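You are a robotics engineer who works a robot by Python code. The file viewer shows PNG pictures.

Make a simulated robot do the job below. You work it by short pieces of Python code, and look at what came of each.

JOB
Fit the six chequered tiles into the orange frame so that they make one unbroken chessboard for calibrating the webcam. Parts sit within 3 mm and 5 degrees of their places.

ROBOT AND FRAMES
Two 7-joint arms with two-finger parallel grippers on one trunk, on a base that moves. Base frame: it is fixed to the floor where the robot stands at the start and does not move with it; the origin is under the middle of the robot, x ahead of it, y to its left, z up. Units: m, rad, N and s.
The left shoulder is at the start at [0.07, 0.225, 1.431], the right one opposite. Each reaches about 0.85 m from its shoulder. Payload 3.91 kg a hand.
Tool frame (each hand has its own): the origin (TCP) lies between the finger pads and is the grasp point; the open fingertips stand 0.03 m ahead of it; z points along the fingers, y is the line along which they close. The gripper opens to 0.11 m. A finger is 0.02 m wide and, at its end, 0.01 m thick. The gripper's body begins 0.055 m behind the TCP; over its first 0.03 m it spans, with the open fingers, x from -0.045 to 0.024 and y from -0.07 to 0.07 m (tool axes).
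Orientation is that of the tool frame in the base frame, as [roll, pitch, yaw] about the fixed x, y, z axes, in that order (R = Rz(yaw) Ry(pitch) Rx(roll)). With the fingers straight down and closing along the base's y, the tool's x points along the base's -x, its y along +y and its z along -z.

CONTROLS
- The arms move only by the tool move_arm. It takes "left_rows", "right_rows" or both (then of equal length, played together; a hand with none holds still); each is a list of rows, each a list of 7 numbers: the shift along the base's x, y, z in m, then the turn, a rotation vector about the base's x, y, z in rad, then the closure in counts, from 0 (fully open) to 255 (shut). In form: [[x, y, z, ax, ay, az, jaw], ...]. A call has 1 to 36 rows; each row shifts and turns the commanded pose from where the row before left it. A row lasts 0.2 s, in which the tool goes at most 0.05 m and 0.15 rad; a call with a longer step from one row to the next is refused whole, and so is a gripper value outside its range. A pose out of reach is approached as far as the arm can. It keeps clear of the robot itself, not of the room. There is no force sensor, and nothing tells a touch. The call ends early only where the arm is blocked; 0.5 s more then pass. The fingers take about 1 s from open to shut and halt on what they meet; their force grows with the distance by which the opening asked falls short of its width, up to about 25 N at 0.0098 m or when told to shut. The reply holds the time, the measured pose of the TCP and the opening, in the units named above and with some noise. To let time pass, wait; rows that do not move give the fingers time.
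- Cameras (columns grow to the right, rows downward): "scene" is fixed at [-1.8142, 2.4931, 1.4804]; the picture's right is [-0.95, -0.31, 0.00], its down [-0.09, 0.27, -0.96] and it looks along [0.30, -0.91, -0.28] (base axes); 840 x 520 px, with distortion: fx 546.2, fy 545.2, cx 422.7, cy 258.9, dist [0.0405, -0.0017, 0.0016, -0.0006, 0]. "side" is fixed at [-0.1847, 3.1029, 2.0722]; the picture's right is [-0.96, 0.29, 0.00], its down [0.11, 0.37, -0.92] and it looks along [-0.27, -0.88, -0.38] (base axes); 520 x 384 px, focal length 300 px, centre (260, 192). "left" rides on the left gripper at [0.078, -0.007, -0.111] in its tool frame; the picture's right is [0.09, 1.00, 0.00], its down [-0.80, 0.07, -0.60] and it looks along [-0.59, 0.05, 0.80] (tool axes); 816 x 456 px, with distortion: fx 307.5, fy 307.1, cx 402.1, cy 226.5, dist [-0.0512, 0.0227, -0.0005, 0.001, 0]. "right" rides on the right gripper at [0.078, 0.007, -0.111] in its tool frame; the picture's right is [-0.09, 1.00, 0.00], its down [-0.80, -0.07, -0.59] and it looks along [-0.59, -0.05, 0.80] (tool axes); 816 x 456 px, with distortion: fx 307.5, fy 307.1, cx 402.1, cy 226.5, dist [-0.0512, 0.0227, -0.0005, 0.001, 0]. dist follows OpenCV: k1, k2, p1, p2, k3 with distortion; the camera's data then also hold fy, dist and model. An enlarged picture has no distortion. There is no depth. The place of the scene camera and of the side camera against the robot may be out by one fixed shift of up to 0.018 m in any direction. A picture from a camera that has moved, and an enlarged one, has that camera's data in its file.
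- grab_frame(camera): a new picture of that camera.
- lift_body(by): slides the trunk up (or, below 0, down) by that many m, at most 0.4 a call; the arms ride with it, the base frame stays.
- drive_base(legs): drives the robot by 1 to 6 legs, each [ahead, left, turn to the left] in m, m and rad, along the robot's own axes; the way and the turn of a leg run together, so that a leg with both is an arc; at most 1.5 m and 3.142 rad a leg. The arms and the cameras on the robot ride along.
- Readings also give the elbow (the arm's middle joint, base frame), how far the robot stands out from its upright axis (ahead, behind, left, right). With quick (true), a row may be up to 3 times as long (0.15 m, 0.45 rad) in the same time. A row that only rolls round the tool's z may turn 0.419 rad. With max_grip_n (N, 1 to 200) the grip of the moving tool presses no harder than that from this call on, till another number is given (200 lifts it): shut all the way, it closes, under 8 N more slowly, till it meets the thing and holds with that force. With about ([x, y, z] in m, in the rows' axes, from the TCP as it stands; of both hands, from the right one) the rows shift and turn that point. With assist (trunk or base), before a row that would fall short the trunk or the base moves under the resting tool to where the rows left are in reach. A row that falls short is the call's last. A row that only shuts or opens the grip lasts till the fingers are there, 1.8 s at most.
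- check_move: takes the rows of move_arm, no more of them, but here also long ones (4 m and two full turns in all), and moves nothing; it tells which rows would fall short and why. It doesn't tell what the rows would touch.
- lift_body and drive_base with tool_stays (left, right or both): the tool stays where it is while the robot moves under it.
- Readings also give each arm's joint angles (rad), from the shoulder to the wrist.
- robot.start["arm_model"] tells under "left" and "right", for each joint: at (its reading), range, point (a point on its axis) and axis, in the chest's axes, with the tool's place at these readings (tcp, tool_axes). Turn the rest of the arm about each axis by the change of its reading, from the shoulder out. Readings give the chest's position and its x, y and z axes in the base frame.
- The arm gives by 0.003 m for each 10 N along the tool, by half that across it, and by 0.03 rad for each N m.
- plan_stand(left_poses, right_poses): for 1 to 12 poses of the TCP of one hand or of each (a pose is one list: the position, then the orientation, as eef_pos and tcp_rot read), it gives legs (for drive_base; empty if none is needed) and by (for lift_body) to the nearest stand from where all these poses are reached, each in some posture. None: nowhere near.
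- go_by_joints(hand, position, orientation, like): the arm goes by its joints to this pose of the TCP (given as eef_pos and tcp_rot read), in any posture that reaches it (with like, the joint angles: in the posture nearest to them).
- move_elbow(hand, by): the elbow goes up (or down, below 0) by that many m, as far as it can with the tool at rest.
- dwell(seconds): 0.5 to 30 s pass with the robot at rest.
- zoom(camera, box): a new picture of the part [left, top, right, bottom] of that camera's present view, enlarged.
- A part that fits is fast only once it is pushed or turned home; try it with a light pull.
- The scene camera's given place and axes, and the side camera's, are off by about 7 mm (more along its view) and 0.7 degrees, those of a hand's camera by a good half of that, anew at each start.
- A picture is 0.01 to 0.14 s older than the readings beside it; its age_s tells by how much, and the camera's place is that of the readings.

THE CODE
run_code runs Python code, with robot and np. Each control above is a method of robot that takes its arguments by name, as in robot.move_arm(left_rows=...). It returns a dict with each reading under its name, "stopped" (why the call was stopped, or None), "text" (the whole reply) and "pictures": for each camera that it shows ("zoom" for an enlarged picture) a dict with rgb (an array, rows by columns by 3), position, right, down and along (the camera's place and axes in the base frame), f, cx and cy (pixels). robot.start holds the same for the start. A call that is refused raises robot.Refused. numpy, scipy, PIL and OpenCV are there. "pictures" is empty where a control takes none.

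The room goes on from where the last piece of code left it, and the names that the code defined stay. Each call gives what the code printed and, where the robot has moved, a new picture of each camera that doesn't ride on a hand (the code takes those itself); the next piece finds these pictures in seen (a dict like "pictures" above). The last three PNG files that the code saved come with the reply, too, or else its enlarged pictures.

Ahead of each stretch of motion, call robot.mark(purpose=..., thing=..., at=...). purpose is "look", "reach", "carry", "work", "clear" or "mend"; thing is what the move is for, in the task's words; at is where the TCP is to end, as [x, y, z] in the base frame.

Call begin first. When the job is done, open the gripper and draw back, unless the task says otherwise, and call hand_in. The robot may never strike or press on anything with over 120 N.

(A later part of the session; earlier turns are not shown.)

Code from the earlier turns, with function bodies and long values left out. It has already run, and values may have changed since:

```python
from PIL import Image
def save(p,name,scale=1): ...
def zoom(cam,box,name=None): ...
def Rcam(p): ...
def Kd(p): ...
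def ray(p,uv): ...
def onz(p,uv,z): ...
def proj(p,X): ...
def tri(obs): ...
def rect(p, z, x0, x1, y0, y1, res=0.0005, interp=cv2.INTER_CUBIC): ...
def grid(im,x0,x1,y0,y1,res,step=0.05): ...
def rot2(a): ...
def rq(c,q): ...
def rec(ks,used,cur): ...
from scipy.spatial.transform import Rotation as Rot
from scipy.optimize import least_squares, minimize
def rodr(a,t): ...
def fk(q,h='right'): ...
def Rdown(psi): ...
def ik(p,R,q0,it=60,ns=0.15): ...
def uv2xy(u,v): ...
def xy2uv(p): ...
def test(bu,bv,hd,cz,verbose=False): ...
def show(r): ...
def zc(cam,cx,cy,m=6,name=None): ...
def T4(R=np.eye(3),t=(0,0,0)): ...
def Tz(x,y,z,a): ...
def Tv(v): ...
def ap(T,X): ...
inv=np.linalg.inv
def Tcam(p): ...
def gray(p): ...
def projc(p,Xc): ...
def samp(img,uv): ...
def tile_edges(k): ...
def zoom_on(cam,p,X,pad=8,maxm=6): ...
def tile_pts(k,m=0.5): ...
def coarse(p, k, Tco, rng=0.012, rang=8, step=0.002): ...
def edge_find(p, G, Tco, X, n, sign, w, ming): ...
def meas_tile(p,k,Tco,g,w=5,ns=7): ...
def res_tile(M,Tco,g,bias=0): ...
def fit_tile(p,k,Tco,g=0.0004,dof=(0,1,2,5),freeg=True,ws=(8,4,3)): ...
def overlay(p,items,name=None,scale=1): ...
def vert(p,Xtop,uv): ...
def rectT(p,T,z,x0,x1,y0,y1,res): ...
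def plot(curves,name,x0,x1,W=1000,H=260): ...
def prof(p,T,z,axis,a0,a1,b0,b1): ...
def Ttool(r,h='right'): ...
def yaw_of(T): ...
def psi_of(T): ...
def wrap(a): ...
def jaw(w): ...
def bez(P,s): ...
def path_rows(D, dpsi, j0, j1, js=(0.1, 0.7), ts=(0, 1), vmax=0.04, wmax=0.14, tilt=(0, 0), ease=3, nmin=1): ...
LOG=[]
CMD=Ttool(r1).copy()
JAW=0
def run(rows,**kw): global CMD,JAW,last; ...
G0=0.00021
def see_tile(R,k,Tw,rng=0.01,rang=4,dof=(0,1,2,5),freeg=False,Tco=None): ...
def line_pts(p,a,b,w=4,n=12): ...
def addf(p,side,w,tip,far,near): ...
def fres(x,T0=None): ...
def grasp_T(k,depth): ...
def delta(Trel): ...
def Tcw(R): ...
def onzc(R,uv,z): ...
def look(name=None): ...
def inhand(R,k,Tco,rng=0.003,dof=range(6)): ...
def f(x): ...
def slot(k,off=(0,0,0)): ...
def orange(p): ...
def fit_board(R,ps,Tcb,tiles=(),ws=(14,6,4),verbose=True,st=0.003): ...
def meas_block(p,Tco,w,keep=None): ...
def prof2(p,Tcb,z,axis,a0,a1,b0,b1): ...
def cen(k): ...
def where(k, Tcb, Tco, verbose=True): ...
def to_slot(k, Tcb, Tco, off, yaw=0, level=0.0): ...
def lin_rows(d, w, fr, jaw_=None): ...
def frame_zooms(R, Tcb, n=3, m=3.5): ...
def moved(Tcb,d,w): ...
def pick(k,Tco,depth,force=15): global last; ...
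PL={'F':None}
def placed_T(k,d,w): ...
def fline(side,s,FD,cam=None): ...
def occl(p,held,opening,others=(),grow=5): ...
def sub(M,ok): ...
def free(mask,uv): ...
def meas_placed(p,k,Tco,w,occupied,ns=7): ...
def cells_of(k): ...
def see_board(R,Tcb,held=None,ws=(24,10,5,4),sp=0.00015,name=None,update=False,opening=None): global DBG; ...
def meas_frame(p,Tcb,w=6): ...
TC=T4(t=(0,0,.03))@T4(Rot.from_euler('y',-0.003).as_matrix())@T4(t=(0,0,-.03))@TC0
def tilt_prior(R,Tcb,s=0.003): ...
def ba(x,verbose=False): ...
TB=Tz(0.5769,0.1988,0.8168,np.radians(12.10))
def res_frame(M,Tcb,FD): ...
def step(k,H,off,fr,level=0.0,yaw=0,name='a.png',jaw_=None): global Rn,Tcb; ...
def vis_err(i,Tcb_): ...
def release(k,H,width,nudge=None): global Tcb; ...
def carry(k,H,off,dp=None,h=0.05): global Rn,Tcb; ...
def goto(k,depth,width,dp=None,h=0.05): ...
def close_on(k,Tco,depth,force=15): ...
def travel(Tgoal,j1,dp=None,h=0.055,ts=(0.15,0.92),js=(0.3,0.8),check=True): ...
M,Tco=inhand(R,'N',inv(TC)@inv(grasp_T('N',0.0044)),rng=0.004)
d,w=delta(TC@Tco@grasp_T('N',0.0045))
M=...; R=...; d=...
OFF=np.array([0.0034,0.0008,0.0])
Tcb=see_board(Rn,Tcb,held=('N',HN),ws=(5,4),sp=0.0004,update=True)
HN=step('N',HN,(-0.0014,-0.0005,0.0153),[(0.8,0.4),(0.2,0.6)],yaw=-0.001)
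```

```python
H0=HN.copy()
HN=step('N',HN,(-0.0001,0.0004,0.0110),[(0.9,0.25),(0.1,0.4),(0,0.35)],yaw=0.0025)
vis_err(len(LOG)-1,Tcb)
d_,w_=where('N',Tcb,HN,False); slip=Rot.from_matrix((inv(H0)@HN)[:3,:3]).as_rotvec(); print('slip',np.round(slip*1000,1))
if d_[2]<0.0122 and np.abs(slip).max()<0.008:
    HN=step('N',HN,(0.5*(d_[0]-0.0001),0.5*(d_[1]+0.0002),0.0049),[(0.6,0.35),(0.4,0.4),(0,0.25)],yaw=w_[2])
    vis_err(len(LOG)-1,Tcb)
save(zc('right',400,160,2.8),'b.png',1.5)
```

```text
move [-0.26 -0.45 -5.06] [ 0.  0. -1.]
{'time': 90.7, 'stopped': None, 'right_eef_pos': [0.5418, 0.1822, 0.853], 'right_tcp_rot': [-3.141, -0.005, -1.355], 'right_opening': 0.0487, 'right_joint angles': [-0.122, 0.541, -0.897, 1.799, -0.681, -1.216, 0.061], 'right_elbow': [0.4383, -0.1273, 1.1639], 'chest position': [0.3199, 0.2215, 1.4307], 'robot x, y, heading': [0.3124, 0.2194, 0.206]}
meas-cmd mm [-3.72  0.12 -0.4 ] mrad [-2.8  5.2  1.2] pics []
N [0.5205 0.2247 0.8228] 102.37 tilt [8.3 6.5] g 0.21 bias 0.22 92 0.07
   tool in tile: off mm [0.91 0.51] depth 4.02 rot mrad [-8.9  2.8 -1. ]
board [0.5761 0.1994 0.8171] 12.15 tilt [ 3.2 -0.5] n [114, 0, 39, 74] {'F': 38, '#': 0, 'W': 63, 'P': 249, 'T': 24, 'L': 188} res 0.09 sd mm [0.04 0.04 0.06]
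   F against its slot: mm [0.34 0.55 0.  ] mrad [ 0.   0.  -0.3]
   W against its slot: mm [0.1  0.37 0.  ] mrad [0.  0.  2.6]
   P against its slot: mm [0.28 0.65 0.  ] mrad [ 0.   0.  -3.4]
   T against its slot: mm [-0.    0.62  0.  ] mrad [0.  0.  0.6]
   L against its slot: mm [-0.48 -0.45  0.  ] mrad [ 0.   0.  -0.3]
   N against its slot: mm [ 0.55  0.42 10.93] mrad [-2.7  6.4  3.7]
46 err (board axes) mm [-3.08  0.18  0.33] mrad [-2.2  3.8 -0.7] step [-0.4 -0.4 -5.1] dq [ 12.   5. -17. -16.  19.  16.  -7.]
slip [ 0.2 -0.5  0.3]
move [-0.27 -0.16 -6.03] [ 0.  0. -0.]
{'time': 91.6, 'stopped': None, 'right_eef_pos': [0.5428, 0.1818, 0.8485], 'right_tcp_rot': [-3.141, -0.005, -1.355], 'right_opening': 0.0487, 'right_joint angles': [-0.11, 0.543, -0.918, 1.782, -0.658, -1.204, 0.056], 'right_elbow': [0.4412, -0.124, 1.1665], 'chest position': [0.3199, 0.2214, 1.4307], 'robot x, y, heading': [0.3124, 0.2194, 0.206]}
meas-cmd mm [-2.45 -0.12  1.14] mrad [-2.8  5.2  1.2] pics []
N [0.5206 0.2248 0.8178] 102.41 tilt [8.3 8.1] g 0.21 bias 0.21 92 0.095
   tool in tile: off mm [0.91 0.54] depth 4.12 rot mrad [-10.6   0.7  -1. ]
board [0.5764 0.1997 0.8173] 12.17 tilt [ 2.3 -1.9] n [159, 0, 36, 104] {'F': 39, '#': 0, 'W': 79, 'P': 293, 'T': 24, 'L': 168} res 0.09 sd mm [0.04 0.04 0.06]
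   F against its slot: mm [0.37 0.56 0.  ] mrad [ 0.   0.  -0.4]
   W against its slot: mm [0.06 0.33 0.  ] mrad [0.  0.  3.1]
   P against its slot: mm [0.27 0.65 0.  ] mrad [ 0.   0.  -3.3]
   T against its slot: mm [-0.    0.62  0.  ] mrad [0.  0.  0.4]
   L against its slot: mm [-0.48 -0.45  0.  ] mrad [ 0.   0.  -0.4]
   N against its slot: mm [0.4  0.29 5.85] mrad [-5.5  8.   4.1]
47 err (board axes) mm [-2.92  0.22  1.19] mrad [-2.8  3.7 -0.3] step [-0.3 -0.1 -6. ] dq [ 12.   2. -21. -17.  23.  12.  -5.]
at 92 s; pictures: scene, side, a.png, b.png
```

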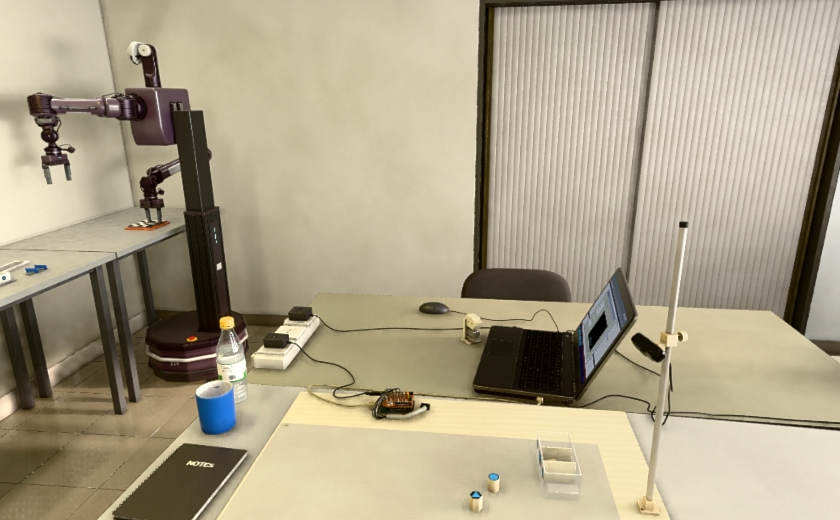

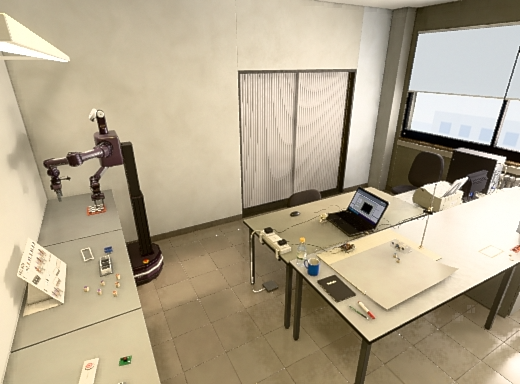

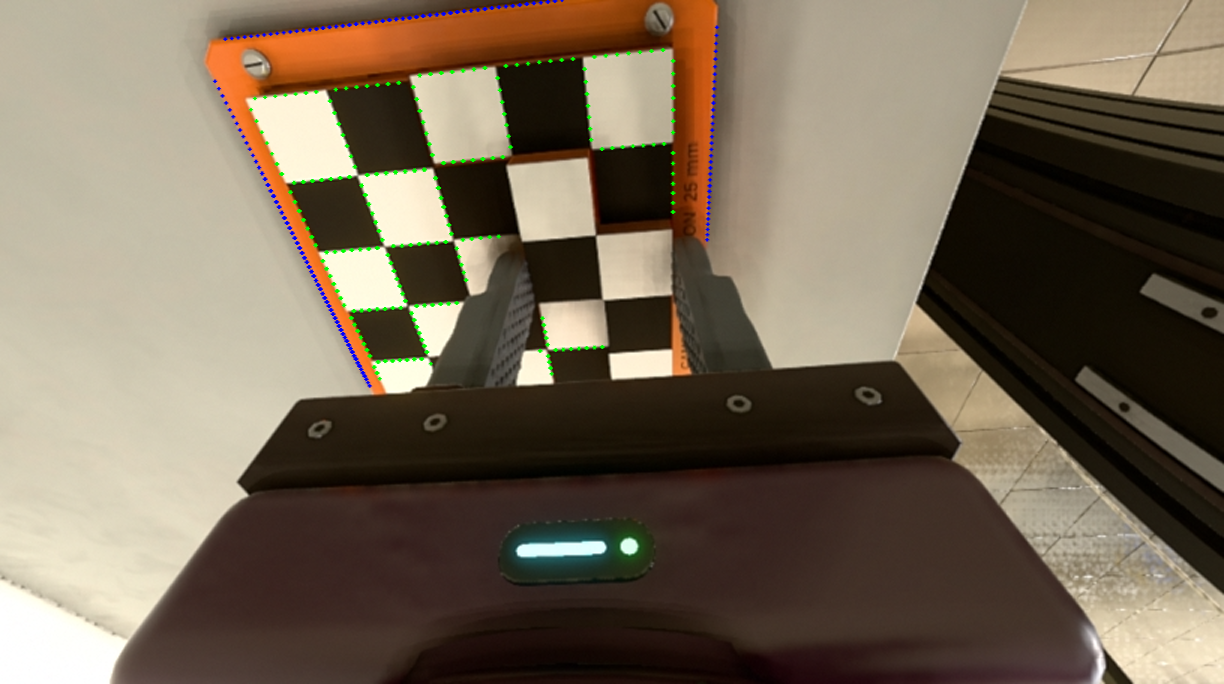

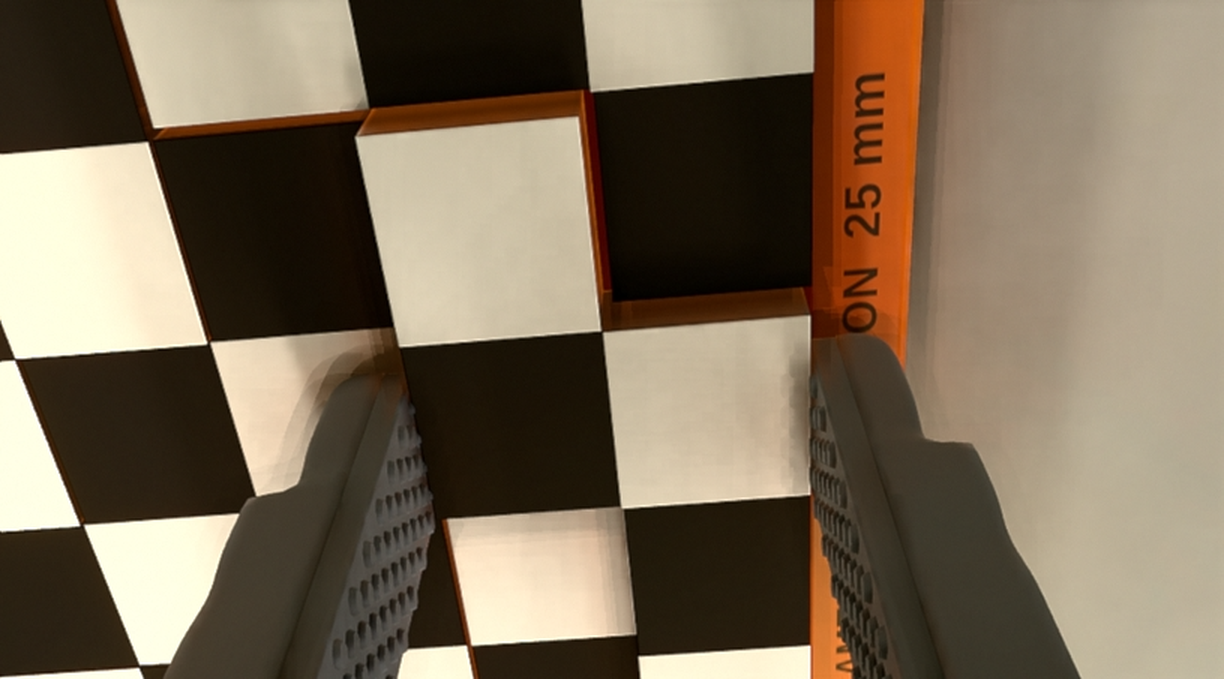

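```python
n=TB[:3,:3]@np.array([-0.0003,0,-0.0006])
robot.mark(purpose='clear',thing='N-shaped chequered tile',at=[0.542,0.182,0.847])
run([[float(n[0]),float(n[1]),float(n[2]),0,0,0,JAW],[0,0,0,0,0,0,round(jaw(0.060))]])
R=look()
PL['N']=slot('N')
Tcb=see_board(R,Tcb,ws=(14,8,5,4),sp=0.0006,update=True,name='a.png')
save(zc('right',400,160,2.8),'b.png',1.5)
save(zoom('scene',[120,212,176,238]),'c.png',1.4)
```

```text
{'time': 92.4, 'stopped': None, 'right_eef_pos': [0.5433, 0.1831, 0.8467], 'right_tcp_rot': [-3.141, -0.005, -1.355], 'right_opening': 0.0597, 'right_joint angles': [-0.11, 0.541, -0.913, 1.78, -0.663, -1.203, 0.054], 'right_elbow': [0.4412, -0.124, 1.1665], 'chest position': [0.3197, 0.2214, 1.4307], 'robot x, y, heading': [0.3123, 0.2194, 0.206]}
meas-cmd mm [-1.66  1.24 -0.06] mrad [-2.8  5.2  1.2] pics []
board [0.5771 0.1997 0.8174] 12.11 tilt [2.5 0.5] n [138, 0, 34, 106] {'F': 42, '#': 0, 'W': 98, 'P': 295, 'T': 70, 'L': 182, 'N': 184} res 0.09 sd mm [0.05 0.09 0.04]
   F against its slot: mm [0.52 0.18 0.  ] mrad [0.  0.  5.1]
   W against its slot: mm [0.58 0.16 0.  ] mrad [0.  0.  5.4]
   P against its slot: mm [0.37 0.58 0.  ] mrad [ 0.  0. -2.]
   T against its slot: mm [0.36 0.36 0.  ] mrad [0.  0.  4.6]
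   L against its slot: mm [-0.48 -0.51  0.  ] mrad [ 0.   0.  -0.3]
   N against its slot: mm [ 0.77 -0.09  0.  ] mrad [0.  0.  3.4]
at 92 s; pictures: scene, side, a.png, b.png, c.png
```

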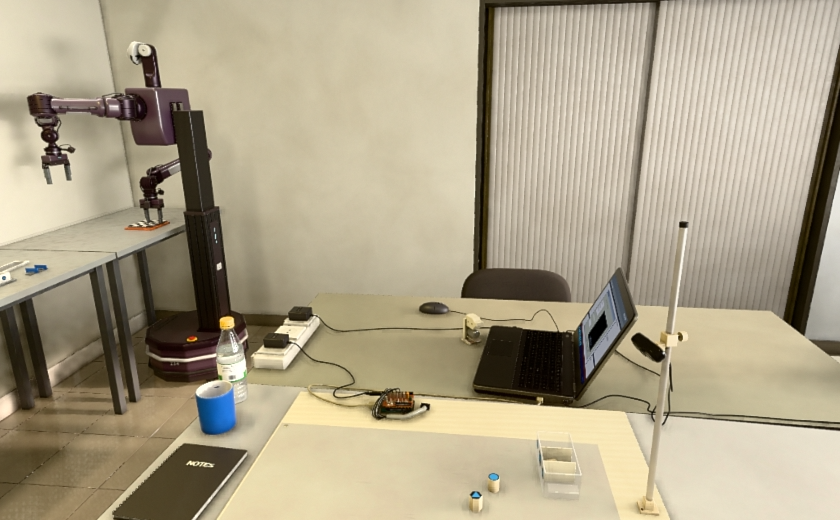

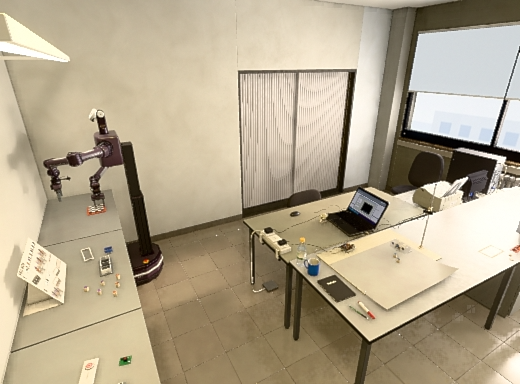

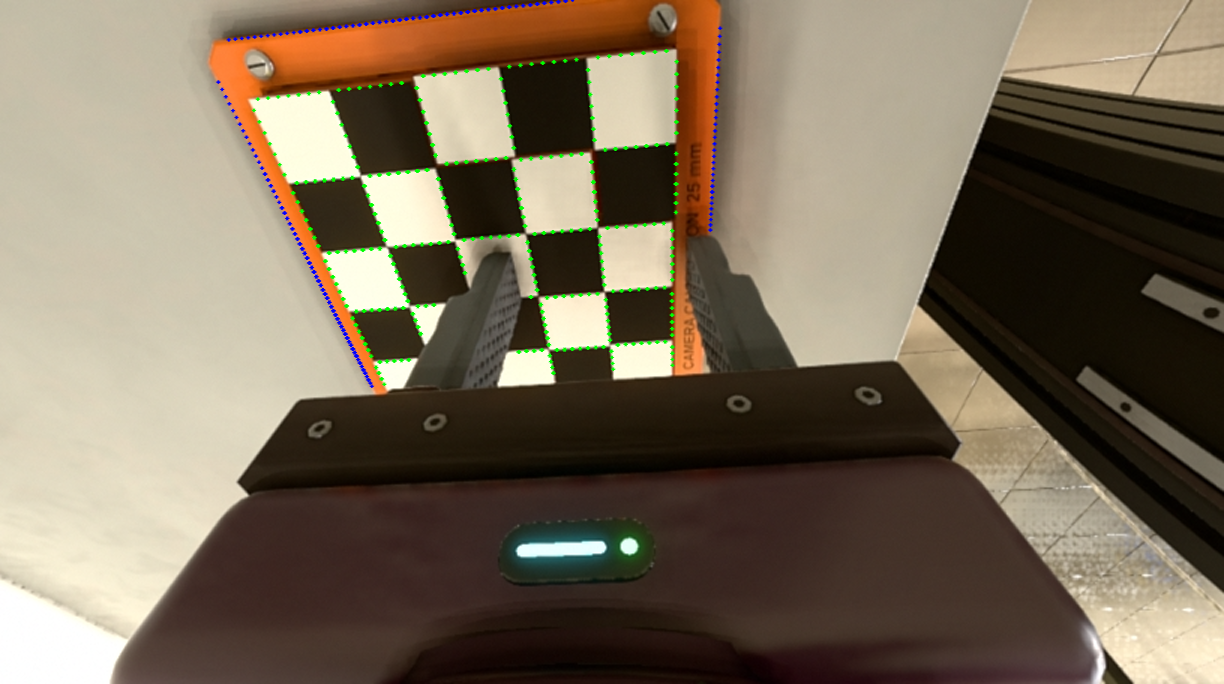

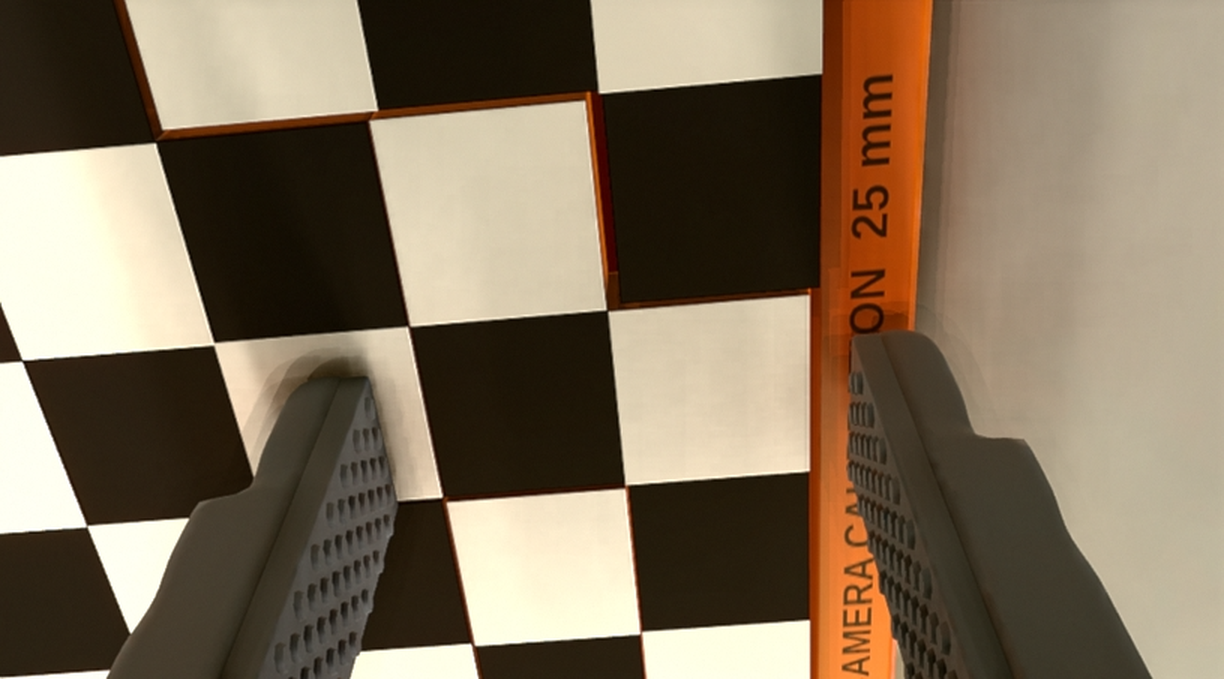

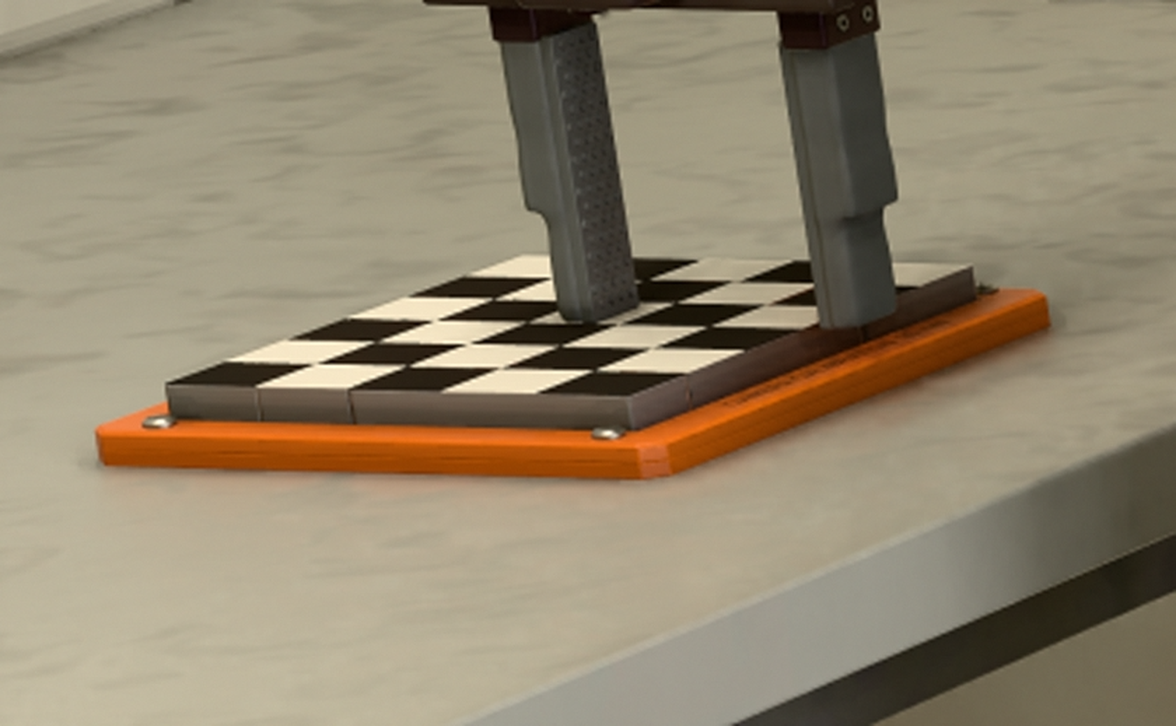

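```python
d=TB[:3,:3]@np.array([0.02,-0.04,0.15])
rows=path_rows([[0,0,0],[0,0,0.06],d*[.5,.5,.8],d],0,JAW,0,js=(0.15,0.8),ease=2)
t=robot.check_move(right_rows=rows)['text'];print(len(rows),t); assert 'fall short' not in t
robot.mark(purpose='clear',thing='finished chessboard',at=[float(v) for v in CMD[:3,3]-OFF+d])
r=run(rows); print(r['stands out'])
R=look()
Tcb=see_board(R,inv(Tcw(R))@TB,ws=(14,8,5,4),sp=0.001,update=True)
pz=zoom_on('right',R,ap(Tcam(R)@Tcb,[[x,y,0] for x in(-.08,.08) for y in(-.092,.092)]))
Image.fromarray(rectT(pz,Tcam(pz)@Tcb,0,-0.09,0.09,-0.105,0.105,0.00022)).save('a.png')
# each tile on its own, height and tilt free
Mf,Mt,s=DBG
for k in 'FWPTLN':
    Ms_=[M for M in Mt if M['k']==k]
    s_=least_squares(lambda x:np.concatenate([res_tile(M,Tcb@PL[k]@Tv(x),G0,0.15) for M in Ms_]),np.zeros(6),loss='soft_l1',f_scale=.4,x_scale=1e-3)
    where(k,np.eye(4),PL[k]@Tv(s_.x))
save(zoom('scene',[120,212,176,238]),'b.png',1.4)
save(zoom('side',[20,170,150,300]),'c.png',1.6)
```

```text
6 every row is in reach
{'time': 94.1, 'stopped': None, 'right_eef_pos': [0.5689, 0.1474, 0.998], 'right_tcp_rot': [-3.135, -0.002, -1.357], 'right_opening': 0.1098, 'right_joint angles': [-0.628, -0.106, -0.08, 2.265, -1.136, -1.719, -0.443], 'right_elbow': [0.2669, 0.0133, 1.1739], 'chest position': [0.3194, 0.2213, 1.4302], 'robot x, y, heading': [0.3124, 0.2194, 0.206]}
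meas-cmd mm [-4.    0.46  1.24] mrad [ 1.4 -0.  -0.8] pics []
[0.516, 0.265, 0.513, 0.285]
board [0.576  0.1988 0.817 ] 12.11 tilt [3.2 1.6] n [203, 115, 203, 136] {'F': 168, '#': 28, 'W': 139, 'P': 305, 'T': 154, 'L': 192, 'N': 248} res 0.1 sd mm [0.05 0.1  0.09]
   F against its slot: mm [0.47 0.1  0.  ] mrad [0.  0.  4.8]
   W against its slot: mm [0.57 0.08 0.  ] mrad [0.  0.  5.3]
   P against its slot: mm [0.29 0.51 0.  ] mrad [ 0.   0.  -2.3]
   T against its slot: mm [0.33 0.23 0.  ] mrad [0.  0.  5.3]
   L against its slot: mm [-0.49 -0.58  0.  ] mrad [ 0.   0.  -0.2]
   N against its slot: mm [ 0.75 -0.17  0.  ] mrad [0.  0.  3.7]
   F against its slot: mm [0.45 0.02 0.13] mrad [ 1.8 -0.3  4.7]
   W against its slot: mm [ 0.47 -0.3   0.89] mrad [-0.5 10.7  6.7]
   P against its slot: mm [ 0.35  0.58 -0.29] mrad [ 4.1 -2.  -1.9]
   T against its slot: mm [ 0.32 -1.44  2.94] mrad [-18.7   2.9   5.4]
   L against its slot: mm [-0.48 -0.5  -0.3 ] mrad [11.2  0.9  0. ]
   N against its slot: mm [ 0.77 -0.32  0.41] mrad [-2.1 -4.4  3.2]
at 94 s; pictures: scene, side, a.png, b.png, c.png
```

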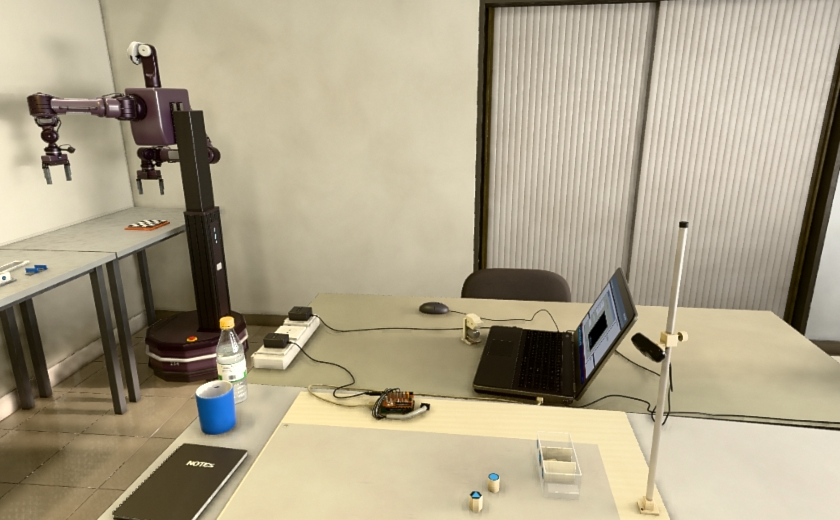

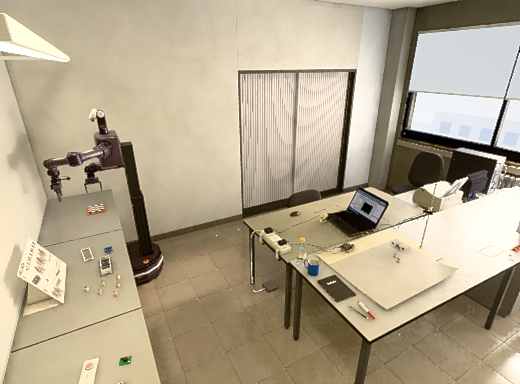

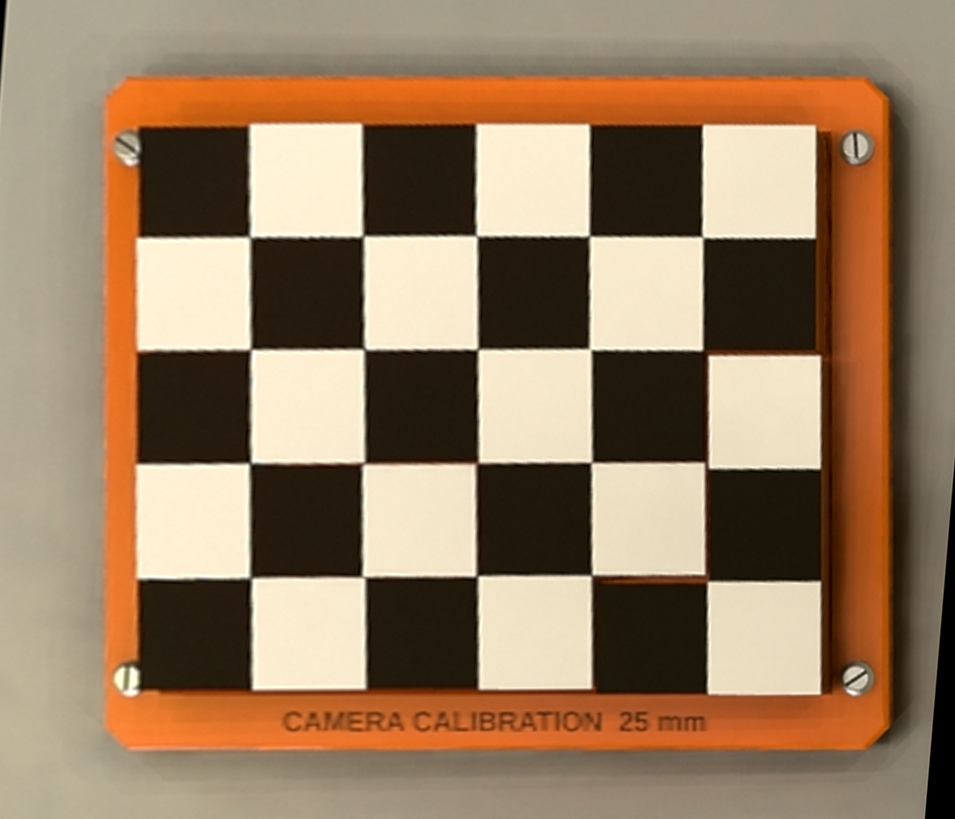

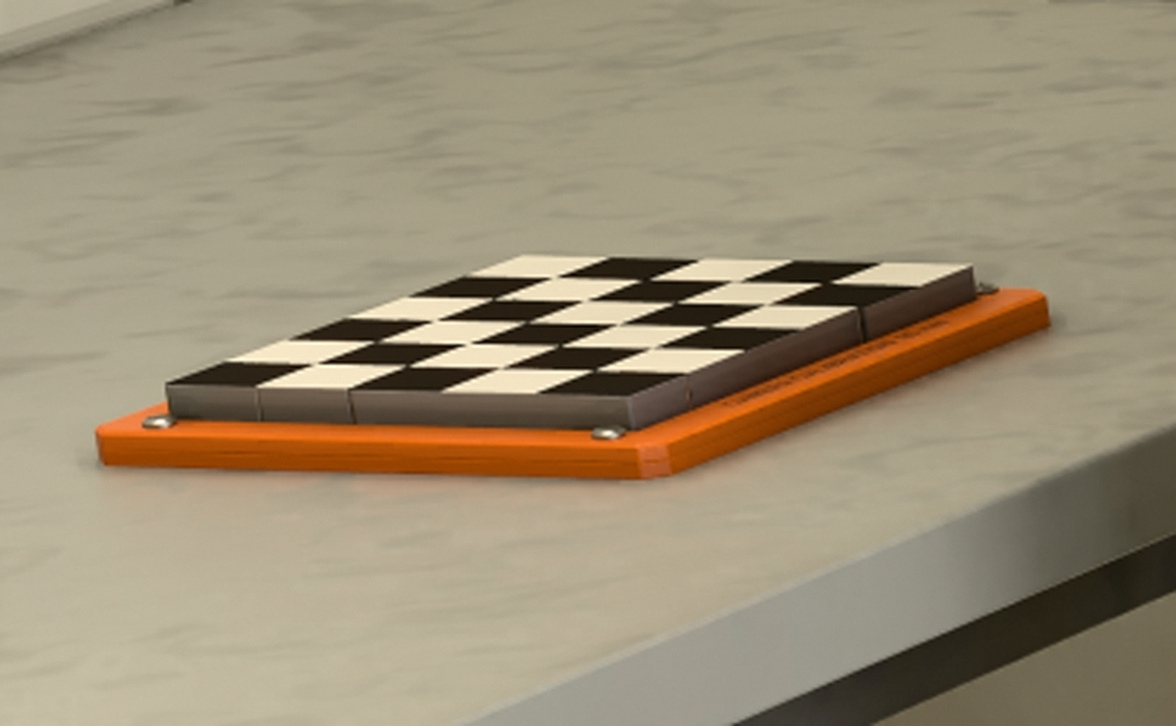

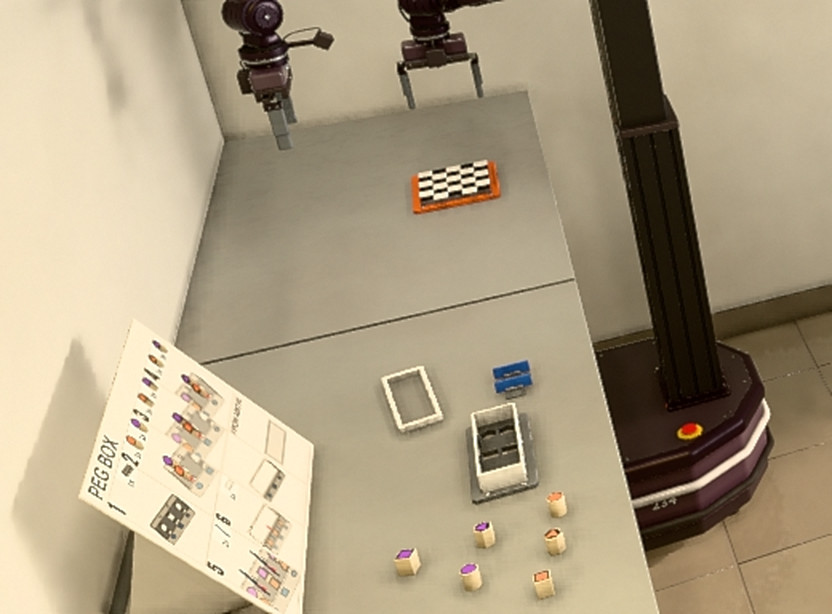

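Request:
hand_in()

```text
Handed in.
```

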